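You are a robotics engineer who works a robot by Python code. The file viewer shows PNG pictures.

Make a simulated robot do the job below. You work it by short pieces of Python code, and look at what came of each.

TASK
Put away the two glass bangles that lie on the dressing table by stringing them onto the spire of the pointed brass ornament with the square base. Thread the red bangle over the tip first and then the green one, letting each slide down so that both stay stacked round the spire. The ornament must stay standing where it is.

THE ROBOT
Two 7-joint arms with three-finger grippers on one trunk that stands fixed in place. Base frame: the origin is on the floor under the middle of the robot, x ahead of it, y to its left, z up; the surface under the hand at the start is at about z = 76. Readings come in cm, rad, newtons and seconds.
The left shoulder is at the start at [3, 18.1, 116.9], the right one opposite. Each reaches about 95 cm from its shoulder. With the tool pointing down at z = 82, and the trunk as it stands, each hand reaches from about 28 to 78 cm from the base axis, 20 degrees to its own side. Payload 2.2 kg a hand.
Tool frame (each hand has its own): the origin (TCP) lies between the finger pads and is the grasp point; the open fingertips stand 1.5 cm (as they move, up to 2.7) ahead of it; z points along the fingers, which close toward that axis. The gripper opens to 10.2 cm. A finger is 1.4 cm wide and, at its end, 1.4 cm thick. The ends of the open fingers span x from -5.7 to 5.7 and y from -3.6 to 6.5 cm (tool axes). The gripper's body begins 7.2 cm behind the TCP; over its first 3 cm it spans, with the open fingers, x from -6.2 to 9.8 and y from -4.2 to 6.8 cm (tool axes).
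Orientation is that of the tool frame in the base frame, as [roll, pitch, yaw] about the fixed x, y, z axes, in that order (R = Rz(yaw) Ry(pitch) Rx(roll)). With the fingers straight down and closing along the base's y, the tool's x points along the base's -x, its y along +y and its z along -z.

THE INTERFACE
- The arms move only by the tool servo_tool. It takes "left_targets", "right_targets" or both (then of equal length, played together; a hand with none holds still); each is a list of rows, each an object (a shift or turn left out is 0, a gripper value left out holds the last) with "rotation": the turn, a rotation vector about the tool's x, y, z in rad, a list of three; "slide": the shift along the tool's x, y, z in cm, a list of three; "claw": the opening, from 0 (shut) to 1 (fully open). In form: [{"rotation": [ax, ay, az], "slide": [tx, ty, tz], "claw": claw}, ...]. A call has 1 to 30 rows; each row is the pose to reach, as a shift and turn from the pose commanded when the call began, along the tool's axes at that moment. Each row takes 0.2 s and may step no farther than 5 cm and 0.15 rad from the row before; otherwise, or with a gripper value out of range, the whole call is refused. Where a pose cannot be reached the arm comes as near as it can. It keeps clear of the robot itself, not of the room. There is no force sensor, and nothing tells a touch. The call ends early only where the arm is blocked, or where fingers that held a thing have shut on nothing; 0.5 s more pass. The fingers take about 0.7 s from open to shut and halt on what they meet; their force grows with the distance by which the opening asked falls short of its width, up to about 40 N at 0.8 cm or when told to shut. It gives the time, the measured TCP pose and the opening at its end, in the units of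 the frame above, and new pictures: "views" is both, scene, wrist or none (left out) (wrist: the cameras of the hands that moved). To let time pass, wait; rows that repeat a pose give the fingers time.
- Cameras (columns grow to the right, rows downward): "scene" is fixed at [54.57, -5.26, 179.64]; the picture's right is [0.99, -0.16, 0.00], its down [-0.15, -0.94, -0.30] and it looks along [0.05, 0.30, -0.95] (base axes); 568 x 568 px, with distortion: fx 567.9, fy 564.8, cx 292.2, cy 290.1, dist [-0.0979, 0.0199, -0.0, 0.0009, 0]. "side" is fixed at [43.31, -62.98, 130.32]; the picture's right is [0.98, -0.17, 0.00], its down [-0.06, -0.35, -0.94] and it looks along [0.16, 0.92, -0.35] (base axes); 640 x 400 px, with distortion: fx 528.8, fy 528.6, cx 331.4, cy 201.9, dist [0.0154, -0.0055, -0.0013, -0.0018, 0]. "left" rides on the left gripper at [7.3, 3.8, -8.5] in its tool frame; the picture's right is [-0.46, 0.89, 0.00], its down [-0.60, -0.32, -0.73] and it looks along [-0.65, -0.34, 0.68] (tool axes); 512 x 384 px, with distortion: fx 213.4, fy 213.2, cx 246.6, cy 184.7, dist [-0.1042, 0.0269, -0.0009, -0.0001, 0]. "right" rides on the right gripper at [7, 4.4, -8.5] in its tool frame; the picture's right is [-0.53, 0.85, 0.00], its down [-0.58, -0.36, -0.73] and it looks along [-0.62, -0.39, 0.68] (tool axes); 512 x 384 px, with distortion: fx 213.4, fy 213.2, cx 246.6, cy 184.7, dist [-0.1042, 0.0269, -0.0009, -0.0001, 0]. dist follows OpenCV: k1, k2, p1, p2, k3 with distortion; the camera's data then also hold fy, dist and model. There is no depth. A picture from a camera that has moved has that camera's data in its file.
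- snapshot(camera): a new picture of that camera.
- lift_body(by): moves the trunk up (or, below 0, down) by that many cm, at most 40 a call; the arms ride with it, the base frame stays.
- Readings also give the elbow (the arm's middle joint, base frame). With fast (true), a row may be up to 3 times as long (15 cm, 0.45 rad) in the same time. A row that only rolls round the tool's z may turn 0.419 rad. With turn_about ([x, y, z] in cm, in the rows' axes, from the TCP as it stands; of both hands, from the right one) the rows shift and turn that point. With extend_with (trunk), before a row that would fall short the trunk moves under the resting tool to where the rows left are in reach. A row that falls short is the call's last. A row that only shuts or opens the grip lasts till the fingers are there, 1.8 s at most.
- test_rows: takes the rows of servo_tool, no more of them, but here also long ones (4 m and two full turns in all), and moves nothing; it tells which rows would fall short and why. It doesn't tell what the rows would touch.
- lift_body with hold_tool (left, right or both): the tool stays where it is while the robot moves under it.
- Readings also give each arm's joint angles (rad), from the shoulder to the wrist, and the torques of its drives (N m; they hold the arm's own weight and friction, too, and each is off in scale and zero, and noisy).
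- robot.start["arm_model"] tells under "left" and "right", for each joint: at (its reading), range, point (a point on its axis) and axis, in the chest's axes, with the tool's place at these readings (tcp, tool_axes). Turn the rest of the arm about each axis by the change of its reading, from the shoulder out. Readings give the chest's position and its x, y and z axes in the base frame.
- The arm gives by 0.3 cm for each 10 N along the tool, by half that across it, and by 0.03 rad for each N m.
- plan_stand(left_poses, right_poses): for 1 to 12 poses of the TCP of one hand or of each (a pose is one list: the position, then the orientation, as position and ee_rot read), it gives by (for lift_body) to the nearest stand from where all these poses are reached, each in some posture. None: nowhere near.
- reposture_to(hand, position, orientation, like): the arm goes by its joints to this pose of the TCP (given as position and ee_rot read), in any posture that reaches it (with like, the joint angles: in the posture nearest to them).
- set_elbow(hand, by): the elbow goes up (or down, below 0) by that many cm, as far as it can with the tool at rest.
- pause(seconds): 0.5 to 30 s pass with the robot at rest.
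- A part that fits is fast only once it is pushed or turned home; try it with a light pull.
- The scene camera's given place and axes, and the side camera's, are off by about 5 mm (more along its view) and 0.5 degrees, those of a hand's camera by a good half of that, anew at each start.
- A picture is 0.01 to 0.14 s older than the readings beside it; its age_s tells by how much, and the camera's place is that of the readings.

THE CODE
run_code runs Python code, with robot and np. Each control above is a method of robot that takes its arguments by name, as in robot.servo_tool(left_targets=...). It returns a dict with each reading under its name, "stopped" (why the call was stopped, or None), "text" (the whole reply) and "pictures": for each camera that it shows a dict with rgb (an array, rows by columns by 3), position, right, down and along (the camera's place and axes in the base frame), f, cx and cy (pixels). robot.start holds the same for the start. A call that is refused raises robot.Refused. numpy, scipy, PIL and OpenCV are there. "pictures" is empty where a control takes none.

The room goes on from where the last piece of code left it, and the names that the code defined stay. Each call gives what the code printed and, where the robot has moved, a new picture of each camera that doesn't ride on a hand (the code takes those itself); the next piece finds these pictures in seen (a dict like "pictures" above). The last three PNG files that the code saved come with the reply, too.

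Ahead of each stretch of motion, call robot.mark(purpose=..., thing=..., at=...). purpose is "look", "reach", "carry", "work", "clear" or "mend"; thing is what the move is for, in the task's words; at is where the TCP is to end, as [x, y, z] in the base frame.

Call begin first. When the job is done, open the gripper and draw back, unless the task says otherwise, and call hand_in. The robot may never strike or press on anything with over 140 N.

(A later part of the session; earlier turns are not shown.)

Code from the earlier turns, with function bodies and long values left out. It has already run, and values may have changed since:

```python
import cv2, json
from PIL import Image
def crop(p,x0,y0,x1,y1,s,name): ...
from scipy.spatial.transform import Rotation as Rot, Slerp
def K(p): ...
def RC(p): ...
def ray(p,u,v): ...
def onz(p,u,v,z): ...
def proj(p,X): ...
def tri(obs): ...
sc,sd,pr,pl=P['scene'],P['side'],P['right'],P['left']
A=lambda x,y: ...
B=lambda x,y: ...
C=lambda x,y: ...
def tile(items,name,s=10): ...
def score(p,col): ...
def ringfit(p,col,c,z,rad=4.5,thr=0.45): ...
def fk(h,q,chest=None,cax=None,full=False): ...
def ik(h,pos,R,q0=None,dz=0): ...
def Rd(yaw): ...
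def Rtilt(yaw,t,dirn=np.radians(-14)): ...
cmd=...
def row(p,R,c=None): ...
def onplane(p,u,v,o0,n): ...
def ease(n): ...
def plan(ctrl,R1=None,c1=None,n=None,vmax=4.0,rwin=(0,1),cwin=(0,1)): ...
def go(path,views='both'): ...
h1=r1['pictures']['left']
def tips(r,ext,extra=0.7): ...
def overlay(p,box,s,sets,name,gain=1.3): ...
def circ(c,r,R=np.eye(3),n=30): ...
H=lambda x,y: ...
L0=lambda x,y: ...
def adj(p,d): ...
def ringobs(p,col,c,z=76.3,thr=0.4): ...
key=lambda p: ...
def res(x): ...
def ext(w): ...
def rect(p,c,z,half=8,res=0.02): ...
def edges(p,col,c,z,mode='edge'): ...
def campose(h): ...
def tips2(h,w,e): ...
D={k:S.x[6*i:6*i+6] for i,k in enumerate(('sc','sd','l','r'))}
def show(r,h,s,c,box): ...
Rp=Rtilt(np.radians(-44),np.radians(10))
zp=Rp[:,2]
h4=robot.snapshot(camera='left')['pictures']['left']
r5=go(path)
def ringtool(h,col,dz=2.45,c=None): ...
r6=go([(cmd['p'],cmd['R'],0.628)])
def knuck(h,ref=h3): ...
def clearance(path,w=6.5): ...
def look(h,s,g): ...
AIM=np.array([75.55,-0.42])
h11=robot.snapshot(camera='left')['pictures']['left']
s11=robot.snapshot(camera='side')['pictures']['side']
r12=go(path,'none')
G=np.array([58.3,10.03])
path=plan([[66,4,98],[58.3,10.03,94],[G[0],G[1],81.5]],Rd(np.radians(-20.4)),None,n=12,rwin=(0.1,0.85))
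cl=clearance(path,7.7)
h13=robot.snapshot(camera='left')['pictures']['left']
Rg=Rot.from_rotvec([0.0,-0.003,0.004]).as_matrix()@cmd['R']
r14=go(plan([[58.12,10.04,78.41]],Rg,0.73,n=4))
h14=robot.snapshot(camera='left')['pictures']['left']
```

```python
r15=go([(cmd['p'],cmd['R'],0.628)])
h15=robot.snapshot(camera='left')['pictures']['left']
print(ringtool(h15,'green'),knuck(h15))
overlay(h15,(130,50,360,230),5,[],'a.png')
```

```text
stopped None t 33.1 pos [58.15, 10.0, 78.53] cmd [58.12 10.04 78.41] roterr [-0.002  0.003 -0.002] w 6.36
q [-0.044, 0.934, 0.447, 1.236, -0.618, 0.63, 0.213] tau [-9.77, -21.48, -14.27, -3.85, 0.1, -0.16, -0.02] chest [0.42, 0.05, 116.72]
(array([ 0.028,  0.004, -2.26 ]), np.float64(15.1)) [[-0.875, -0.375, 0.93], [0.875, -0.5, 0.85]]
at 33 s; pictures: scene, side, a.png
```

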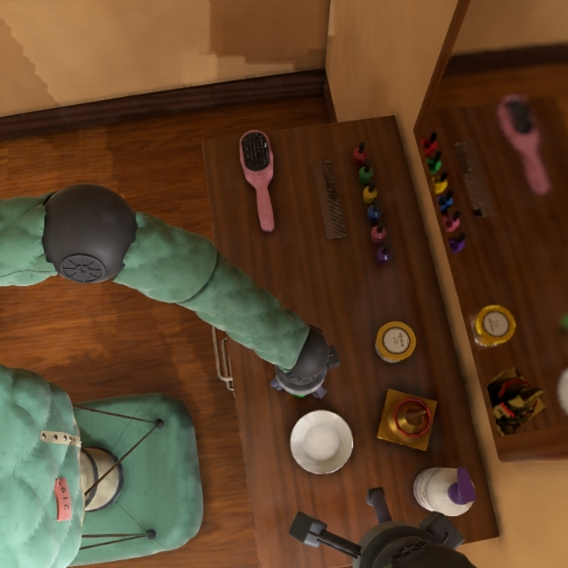

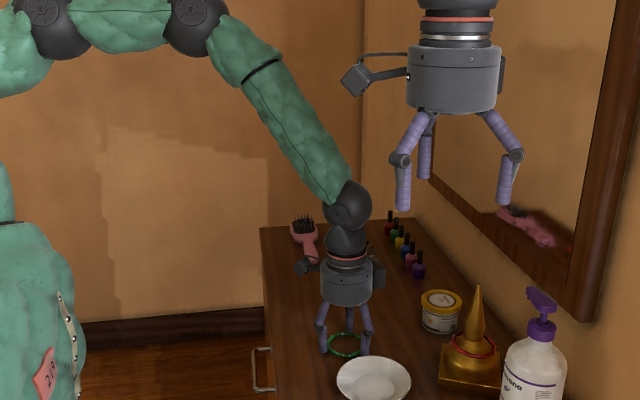

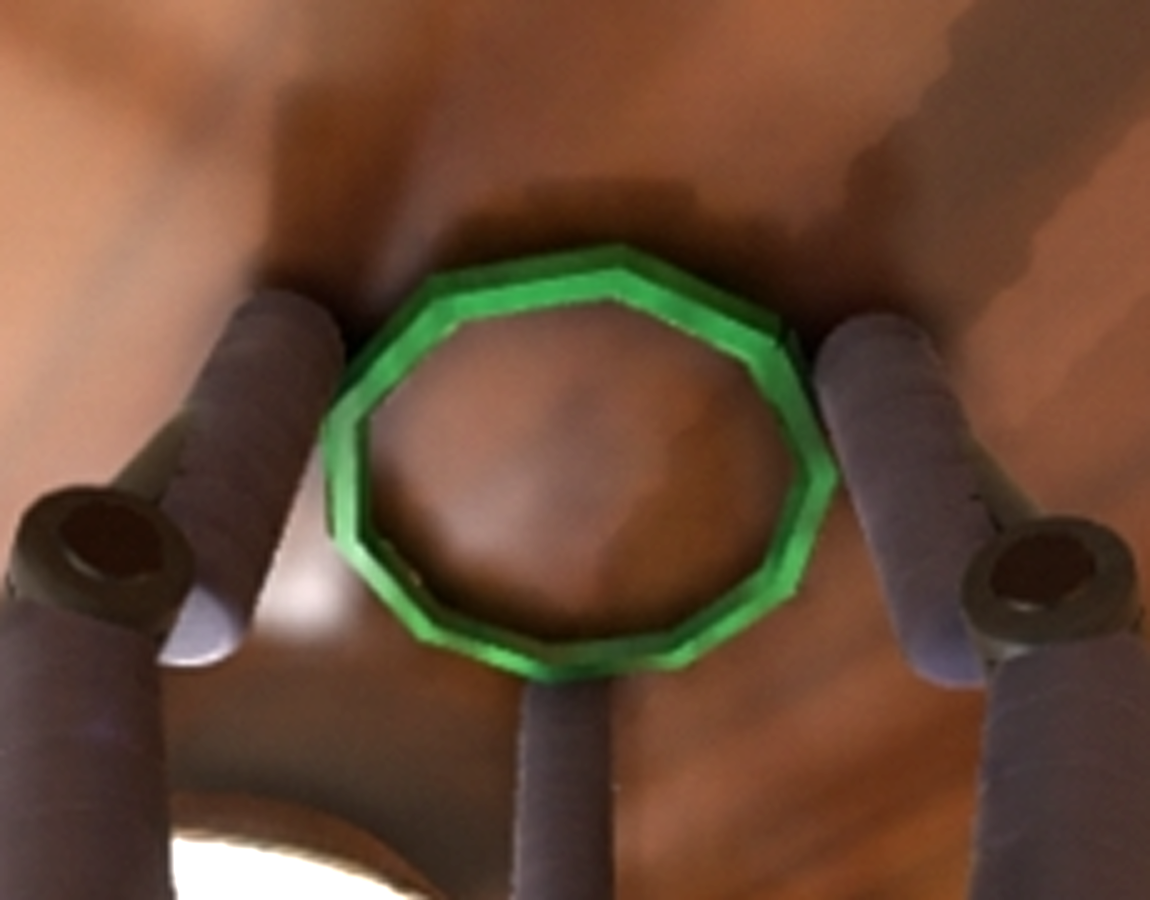

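```python
lowg=np.r_[AIM,83.55]-2.2*zp
robot.mark(purpose='carry',thing='green bangle',at=lowg.round(1).tolist())
r16=go(plan([cmd['p']+[0,0,1.5]],n=4))
h16=robot.snapshot(camera='left')['pictures']['left']
print(ringtool(h16,'green'),knuck(h16))
overlay(h16,(130,50,360,230),5,[],'a.png')
# pose of the red bangle on the ornament
scn=adj(r16['pictures']['scene'],D['sc']);sdn=adj(robot.snapshot(camera='side')['pictures']['side'],D['sd']);gn=adj(robot.snapshot(camera='right')['pictures']['right'],D['r'])
sets=[circ([75.7,-0.4,81.7],2.96)]
overlay(sdn,(420,275,520,400),8,sets,'b.png')
overlay(scn,(370,380,450,460),10,sets,'c.png')
```

```text
stopped None t 34.3 pos [58.07, 9.94, 79.82] cmd [58.12 10.04 79.91] roterr [-0.002  0.003 -0.002] w 6.36
q [-0.052, 0.902, 0.445, 1.257, -0.606, 0.642, 0.208] tau [-9.99, -22.31, -14.65, -3.63, 0.22, -0.03, -0.04] chest [0.42, 0.05, 116.72]
(array([ 0.041, -0.004, -2.221]), np.float64(15.5)) [[-0.875, -0.375, 0.93], [0.875, -0.375, 0.85]]
at 34 s; pictures: scene, side, a.png, b.png, c.png
```

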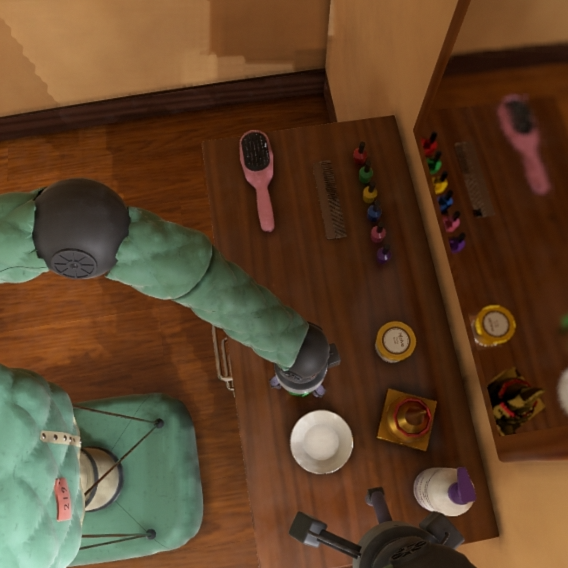

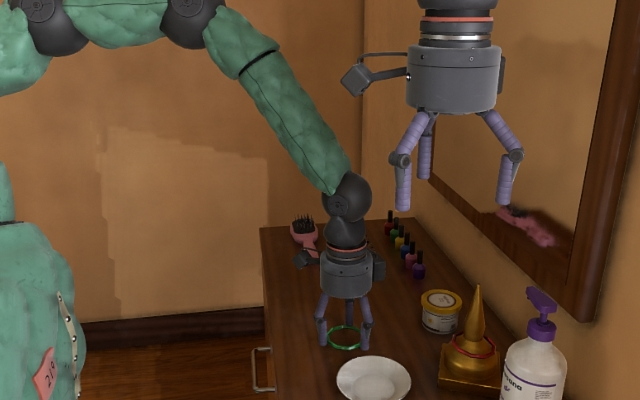

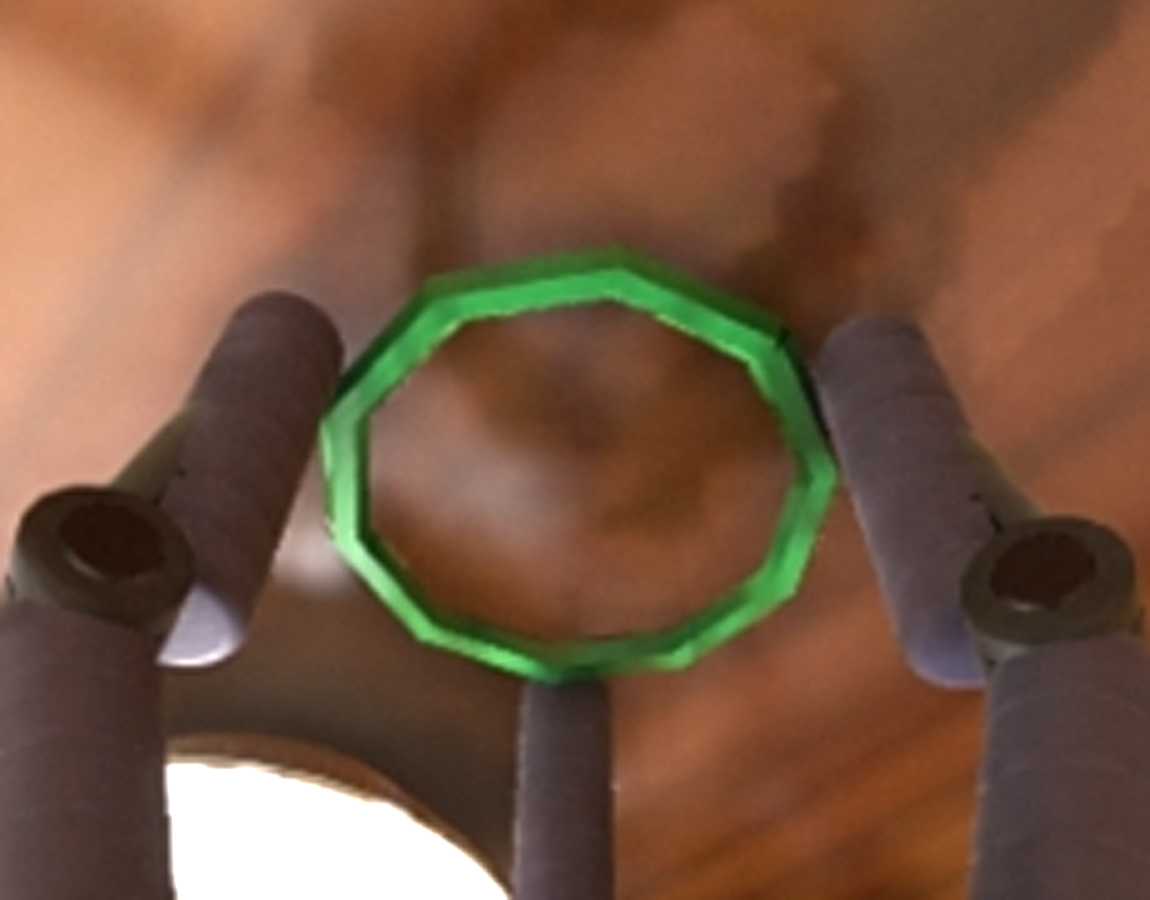

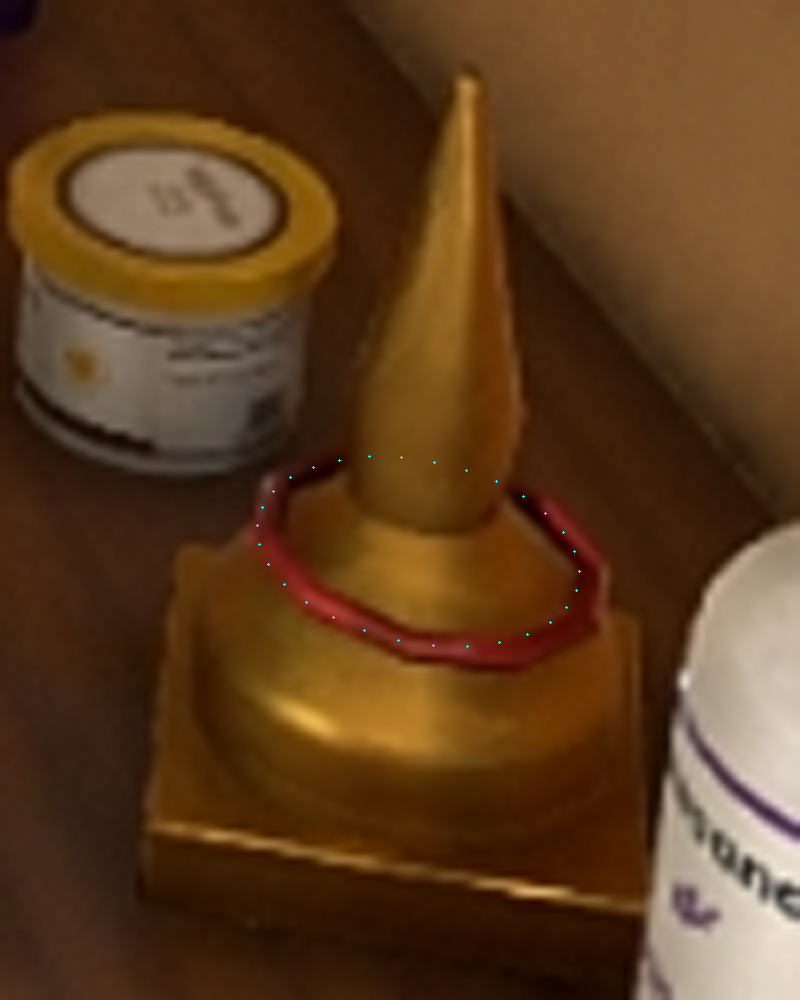

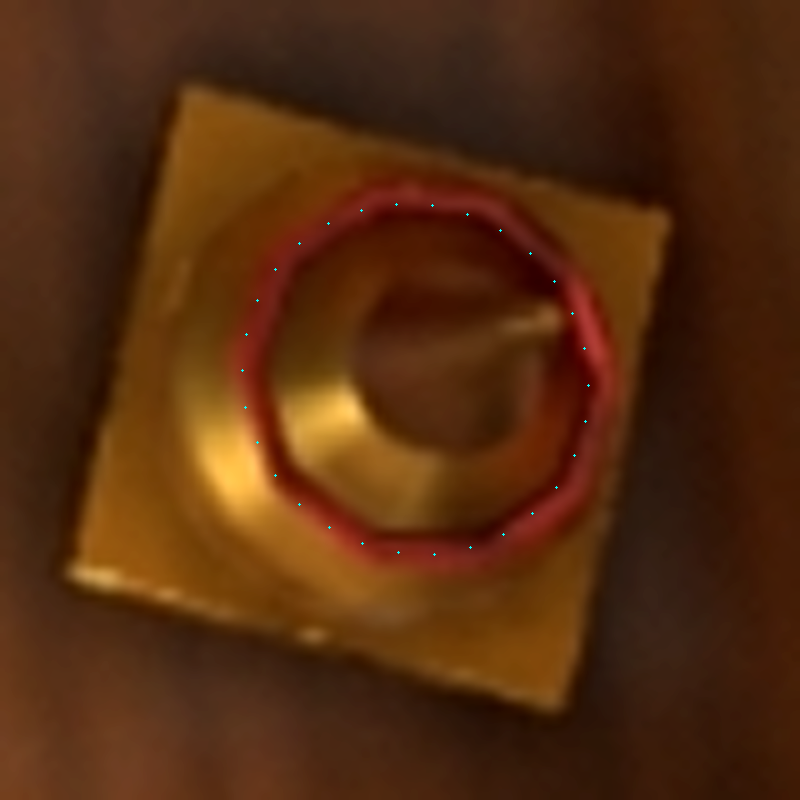

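```python
AIM=np.array([75.67,-0.35])
above=np.r_[AIM,94.3]-2.2*zp
path=plan([[58.5,10,86],[64,7,100],above],Rp,None,n=17,rwin=(0.08,0.9))
cl=clearance(path[2:]);print(cl)
assert min(cl.values())>1
r17=go(path)
h17=robot.snapshot(camera='left')['pictures']['left'];s17=robot.snapshot(camera='side')['pictures']['side'];g17=robot.snapshot(camera='right')['pictures']['right']
look(h17,s17,g17)
```

```text
{'orn': 2.46, 'jar': 9.0, 'bowl': 2.58, 'pump': 4.06}
stopped None t 39.1 pos [75.41, -0.37, 96.46] cmd [75.3  -0.26 96.47] roterr [0.001 0.003 0.003] w 6.36
q [-0.248, 1.272, 0.045, 0.658, -0.38, 1.098, -0.384] tau [-11.79, -26.97, -17.21, -7.19, 0.22, -0.48, -0.06] chest [0.46, -0.0, 116.72]
at 39 s; pictures: scene, side, a.png, b.png, c.png
```

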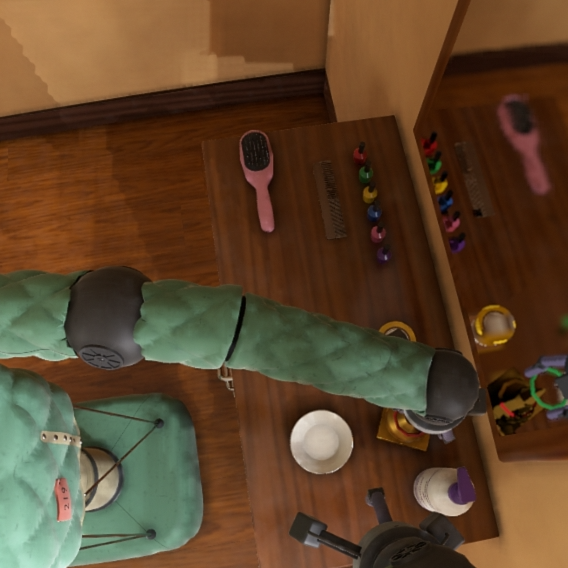

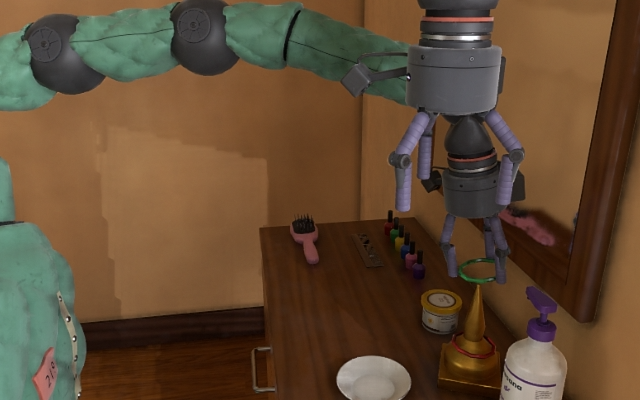

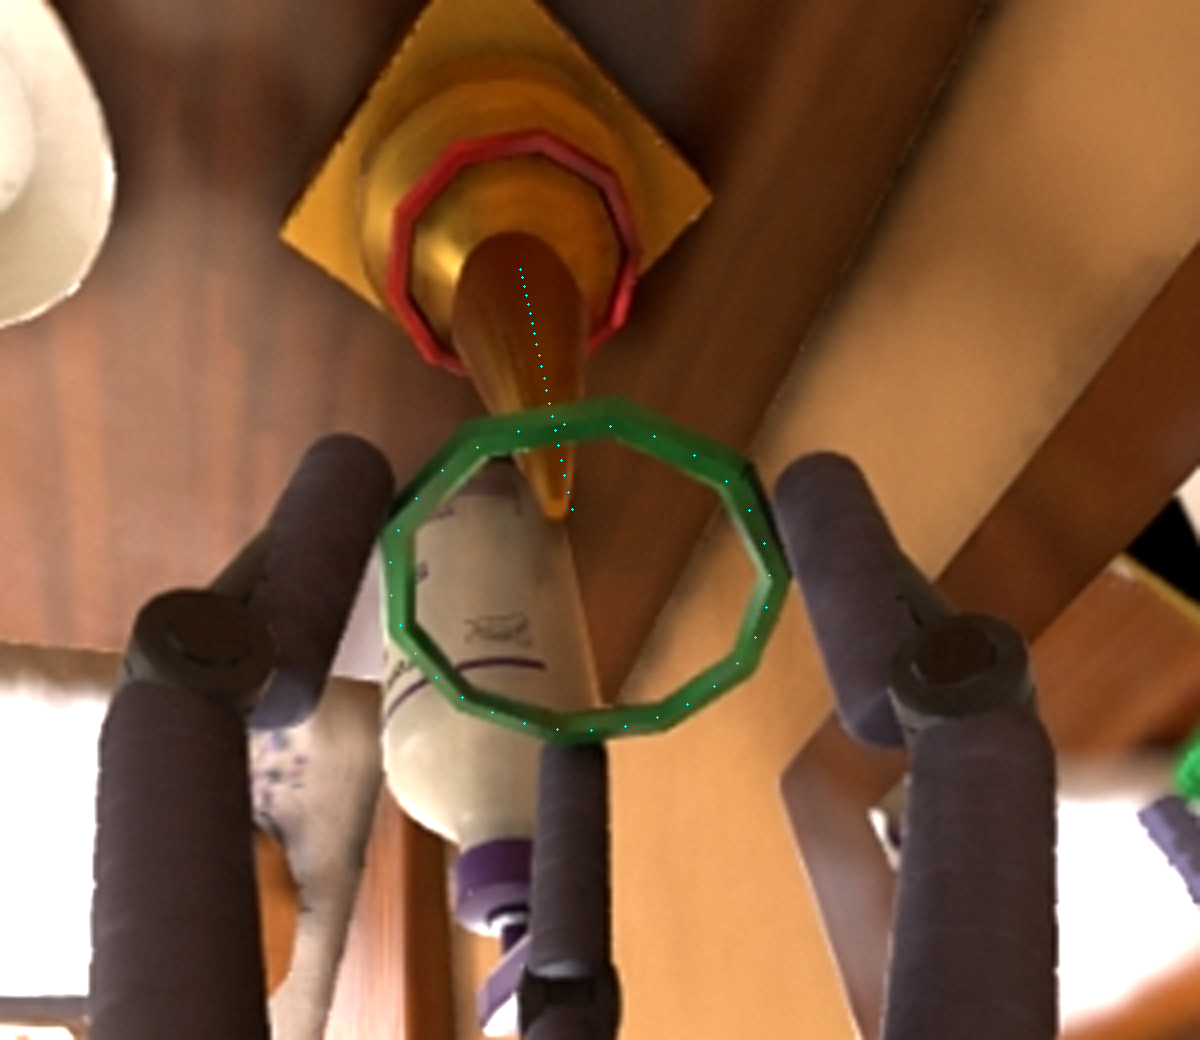

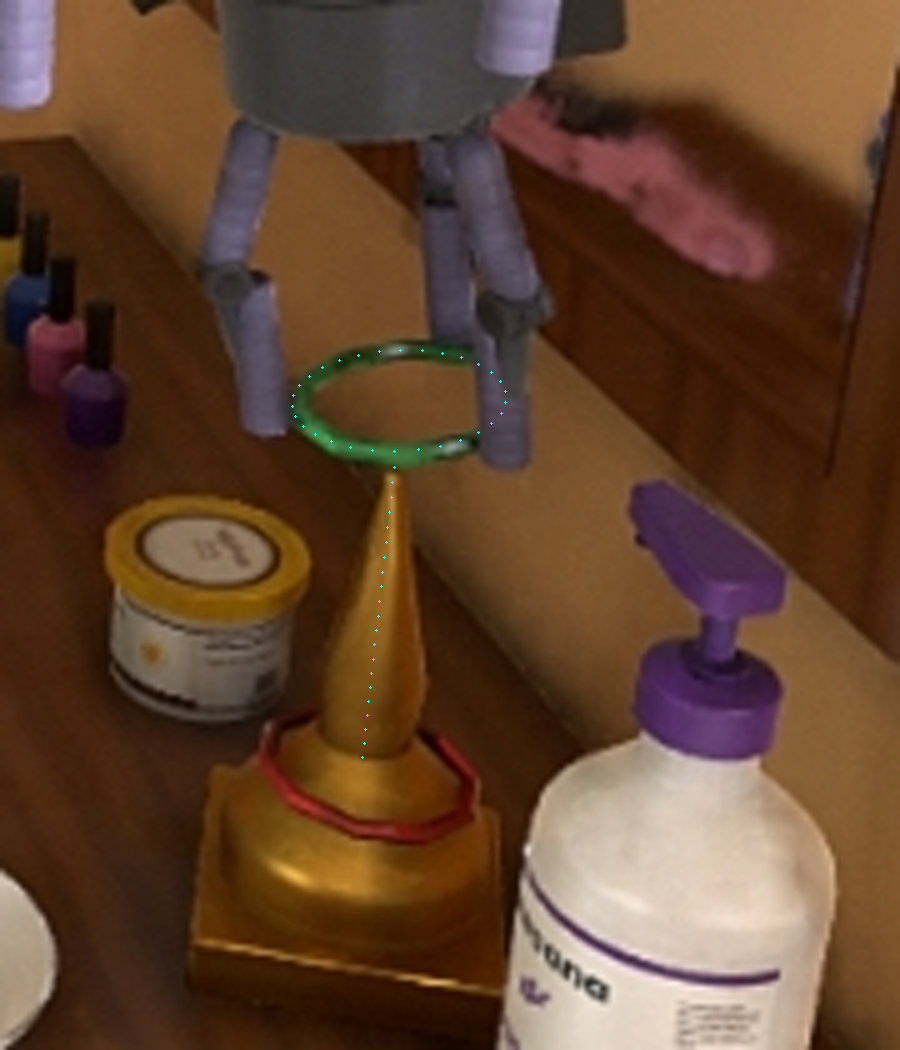

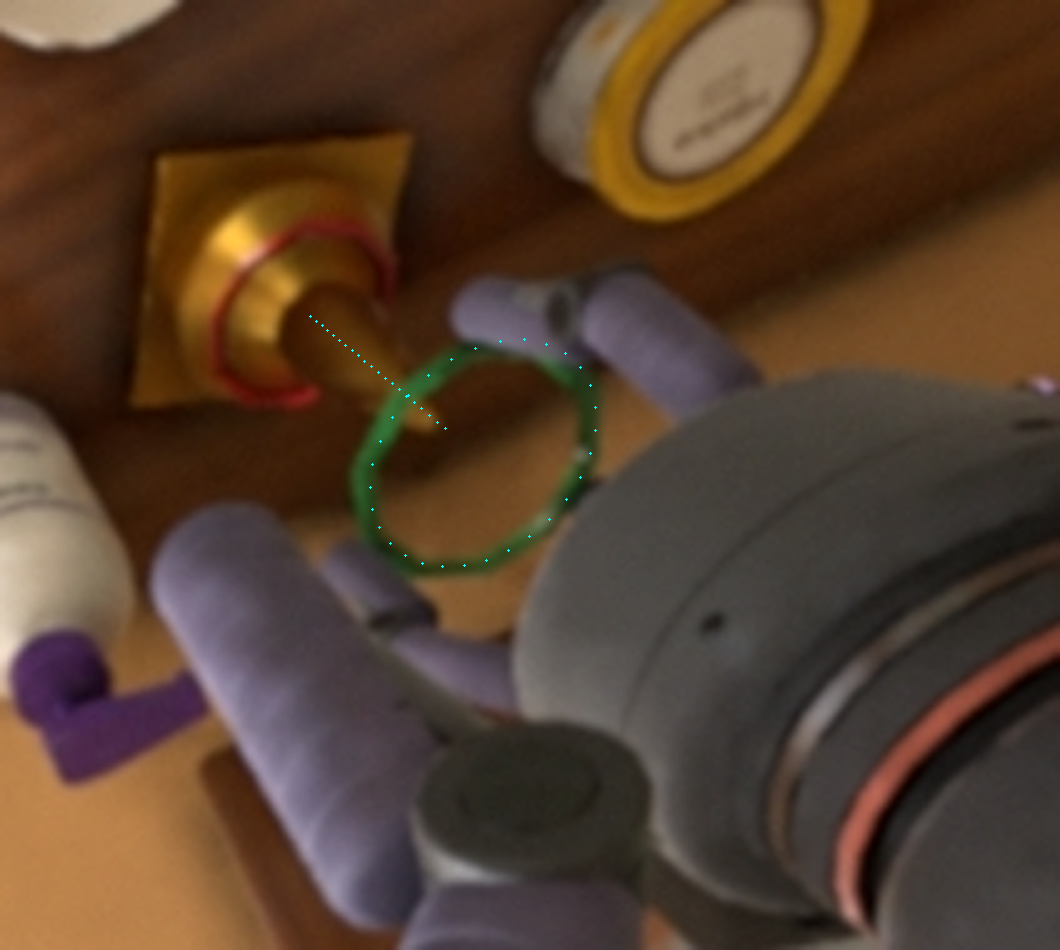

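```python
lowg=np.r_[AIM,83.45]-2.2*zp
robot.mark(purpose='carry',thing='green bangle',at=lowg.round(1).tolist())
r18=go(plan([lowg],n=10))
h18=robot.snapshot(camera='left')['pictures']['left']
overlay(h18,(90,40,410,330),3,[],'a.png',1.0)
assert not r18['stopped'] and np.linalg.norm(np.array(r18['left_position'])-lowg)<0.5
robot.mark(purpose='clear',thing='green bangle',at=[64,14,103])
r19=go([(cmd['p'],cmd['R'],0.78)])
h19=robot.snapshot(camera='left')['pictures']['left'];s19=robot.snapshot(camera='side')['pictures']['side']
overlay(h19,(90,40,410,330),3,[],'b.png',1.0)
overlay(s19,(400,250,560,400),6,[],'c.png')
```

```text
stopped None t 41.6 pos [75.33, -0.38, 85.58] cmd [75.3  -0.26 85.62] roterr [-0.     0.004  0.003] w 6.36
q [-0.195, 1.44, 0.066, 0.576, -0.403, 0.983, -0.386] tau [-11.63, -27.79, -17.0, -6.58, -0.01, -0.64, 0.0] chest [0.47, -0.01, 116.72]
stopped None t 42.8 pos [75.51, -0.31, 85.7] cmd [75.3  -0.26 85.62] roterr [0.001 0.006 0.003] w 7.74
q [-0.195, 1.443, 0.065, 0.572, -0.401, 0.986, -0.389] tau [-11.78, -27.43, -17.33, -6.53, 0.06, -0.52, 0.06] chest [0.47, -0.0, 116.72]
at 43 s; pictures: scene, side, a.png, b.png, c.png
```

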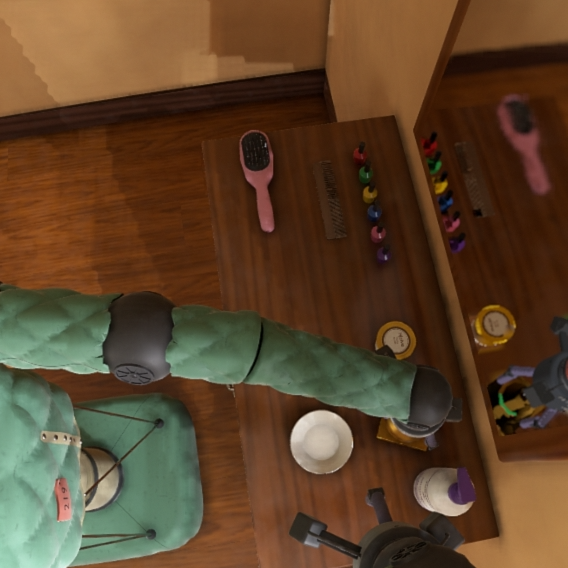

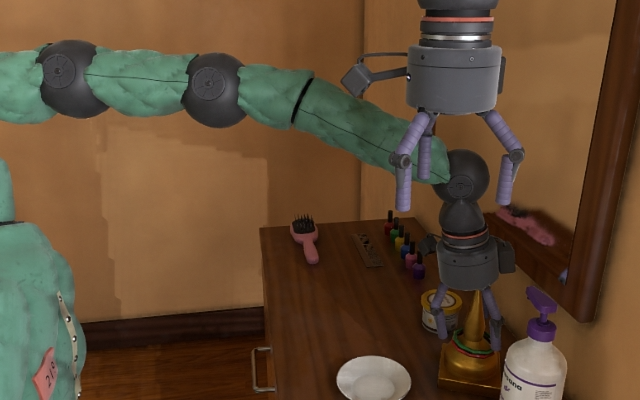

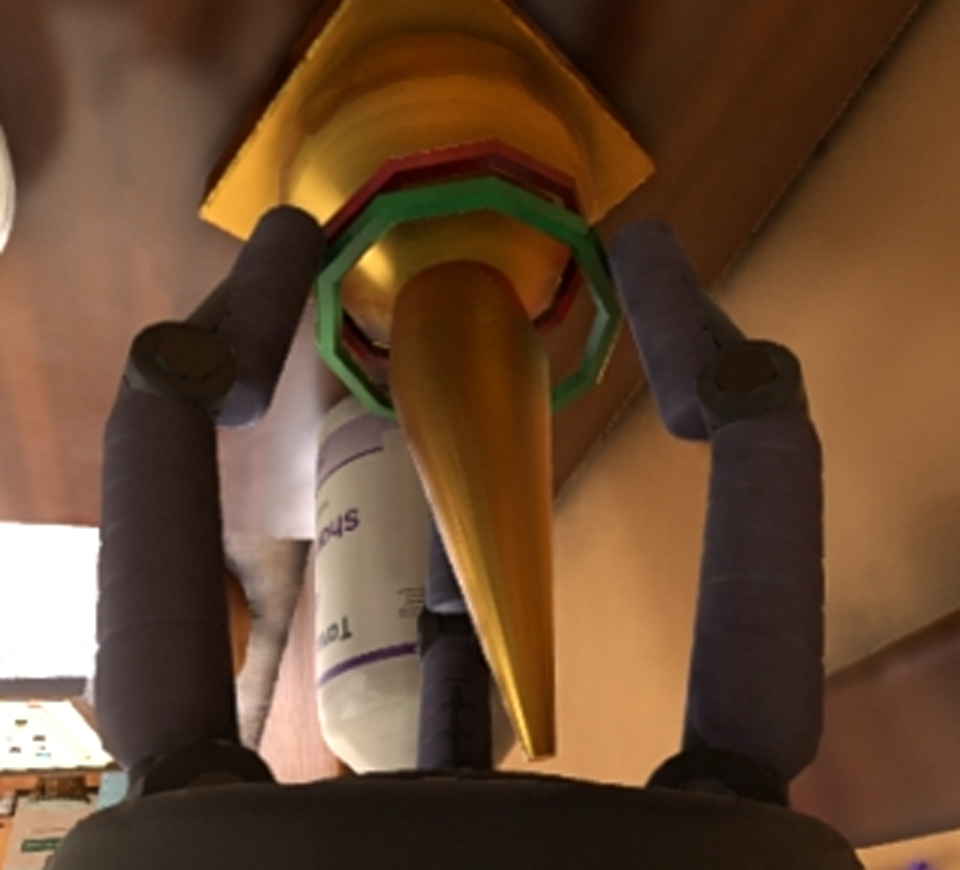

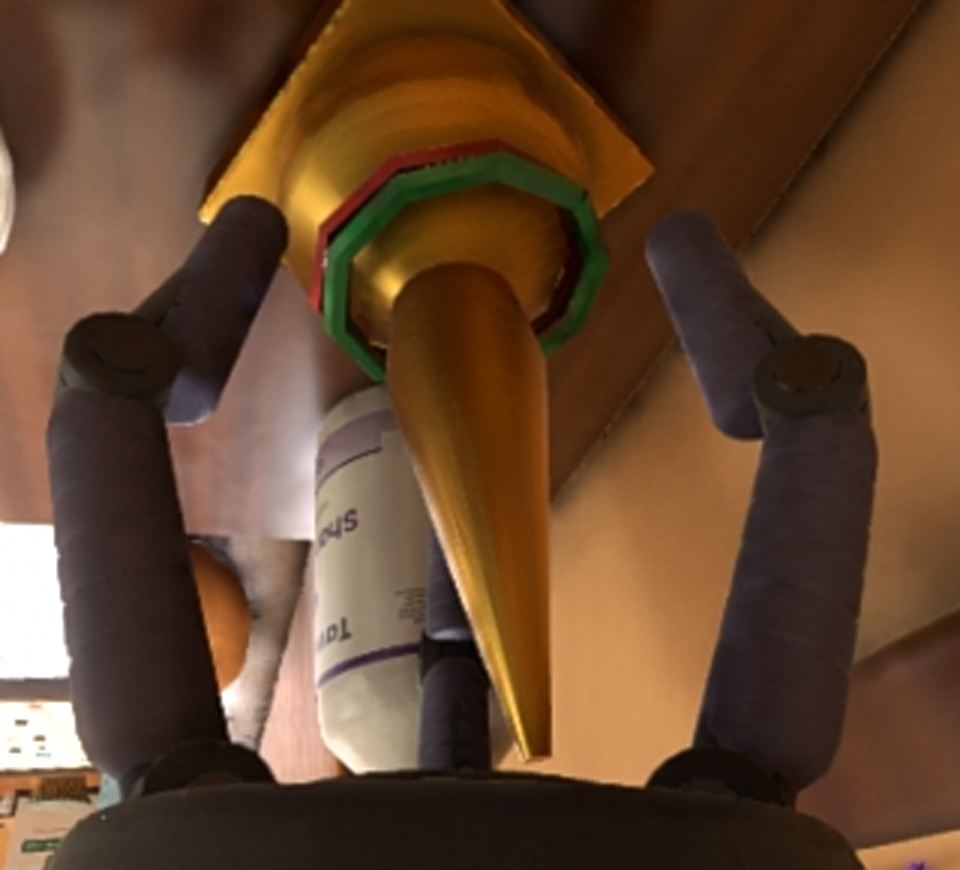

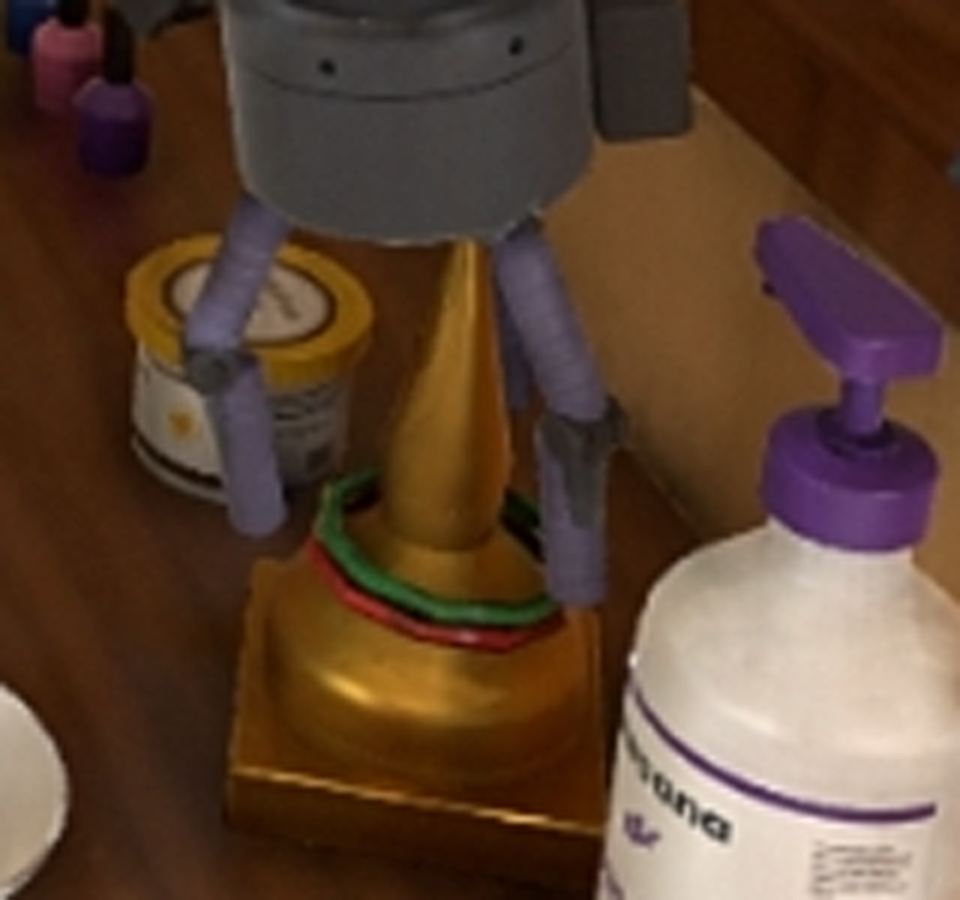

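```python
path=plan([[75.3,-0.26,96],[75,-0.2,101],[71,4,103],[62,16,104]],None,1.0,n=14,cwin=(0.4,0.9))
cl=clearance(path);print(cl,clearance(path[2:]))
robot.mark(purpose='clear',thing='green bangle',at=[62,16,104])
r20=go(path)
sE=robot.snapshot(camera='side')['pictures']['side'];cE=robot.snapshot(camera='scene')['pictures']['scene'];gE=robot.snapshot(camera='right')['pictures']['right']
def pair(a,b,box,s,name):
    x0,y0,x1,y1=box
    Image.fromarray(np.hstack([cv2.resize(p['rgb'][y0:y1,x0:x1],None,fx=s,fy=s,interpolation=cv2.INTER_CUBIC) for p in (a,b)])).save(name)
pair(sd,sE,(415,270,570,400),4,'a.png');pair(sc,cE,(275,310,490,530),3,'b.png');pair(pr,gE,(270,0,480,170),3,'c.png')
```

```text
{'orn': 0.63, 'jar': 6.99, 'bowl': 6.41, 'pump': 3.33} {'orn': 1.04, 'jar': 8.66, 'bowl': 8.98, 'pump': 3.36}
stopped None t 46.7 pos [62.25, 15.87, 104.12] cmd [ 62.  16. 104.] roterr [0.002 0.001 0.003] w 9.86
q [-0.084, 0.548, 0.197, 1.484, -0.449, 0.808, -0.415] tau [-8.86, -18.76, -15.29, -6.37, 0.15, -0.36, -0.05] chest [0.53, 0.12, 116.76]
at 47 s; pictures: scene, side, a.png, b.png, c.png
```

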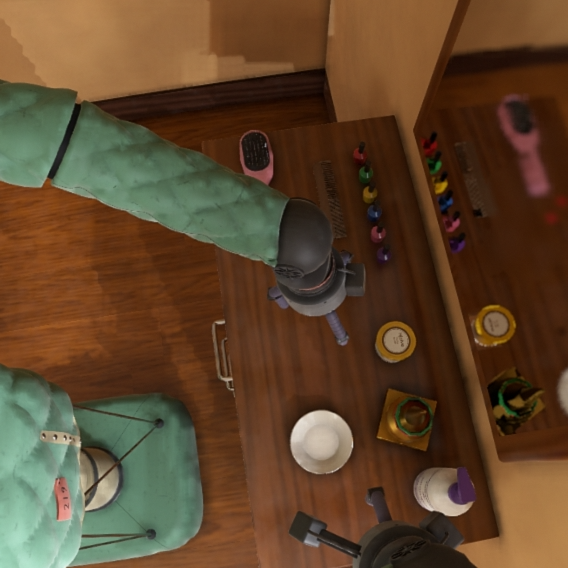

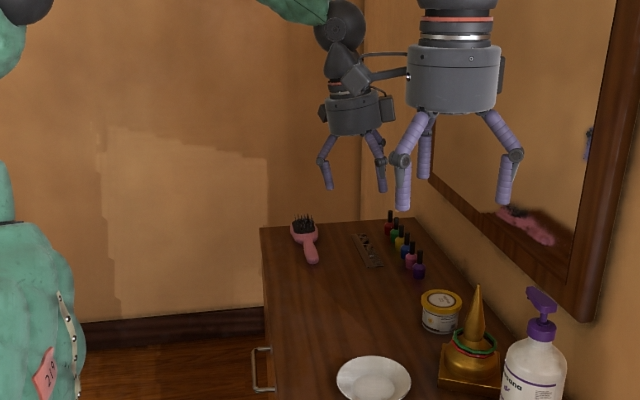

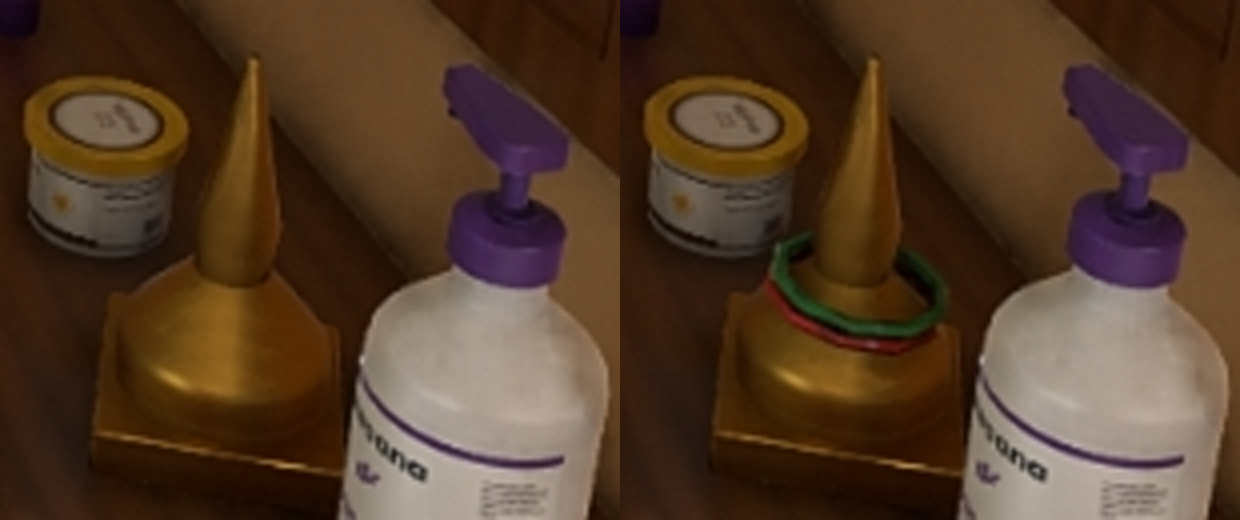

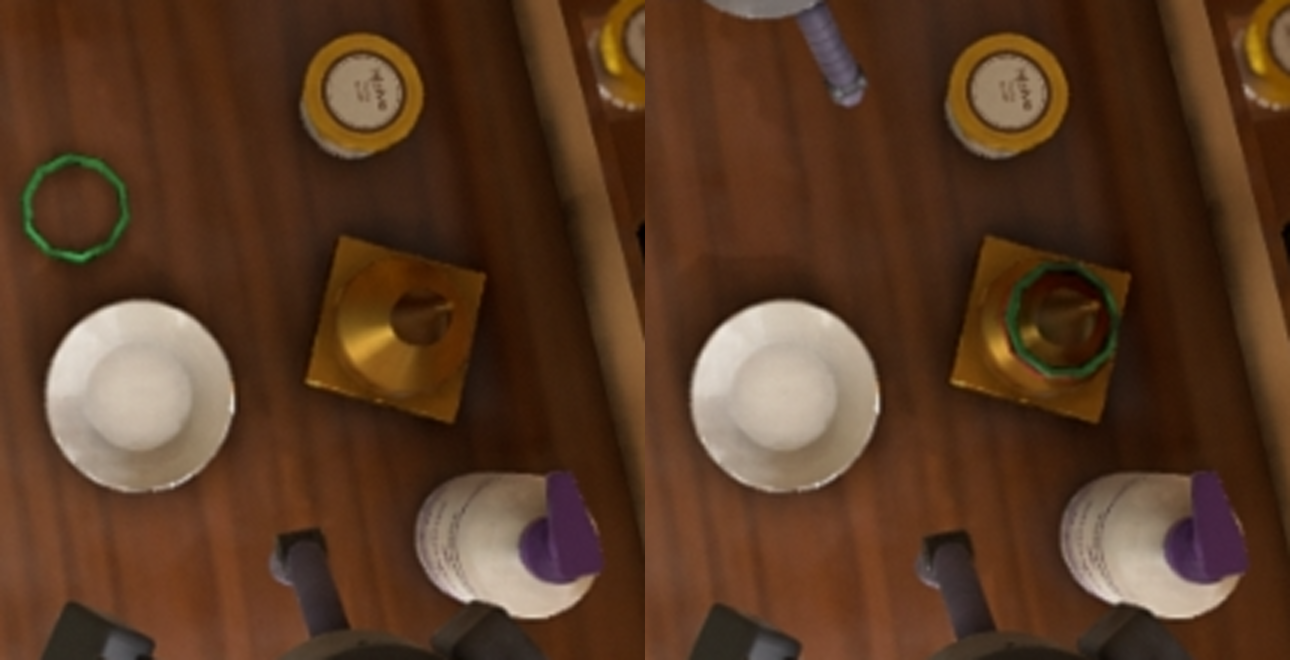

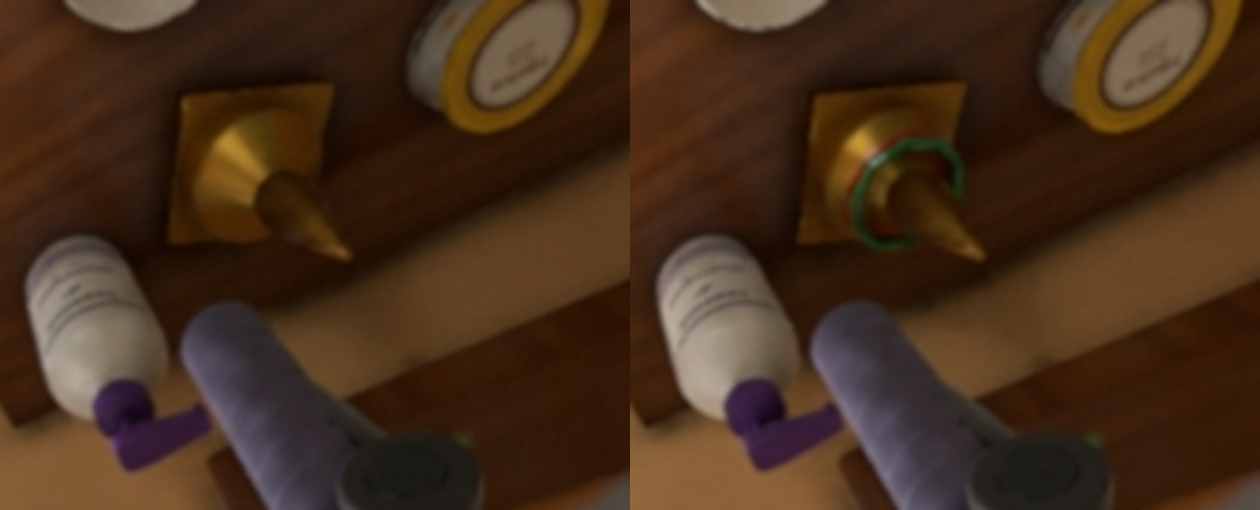

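Request:
hand_in()

```text
Handed in.
```

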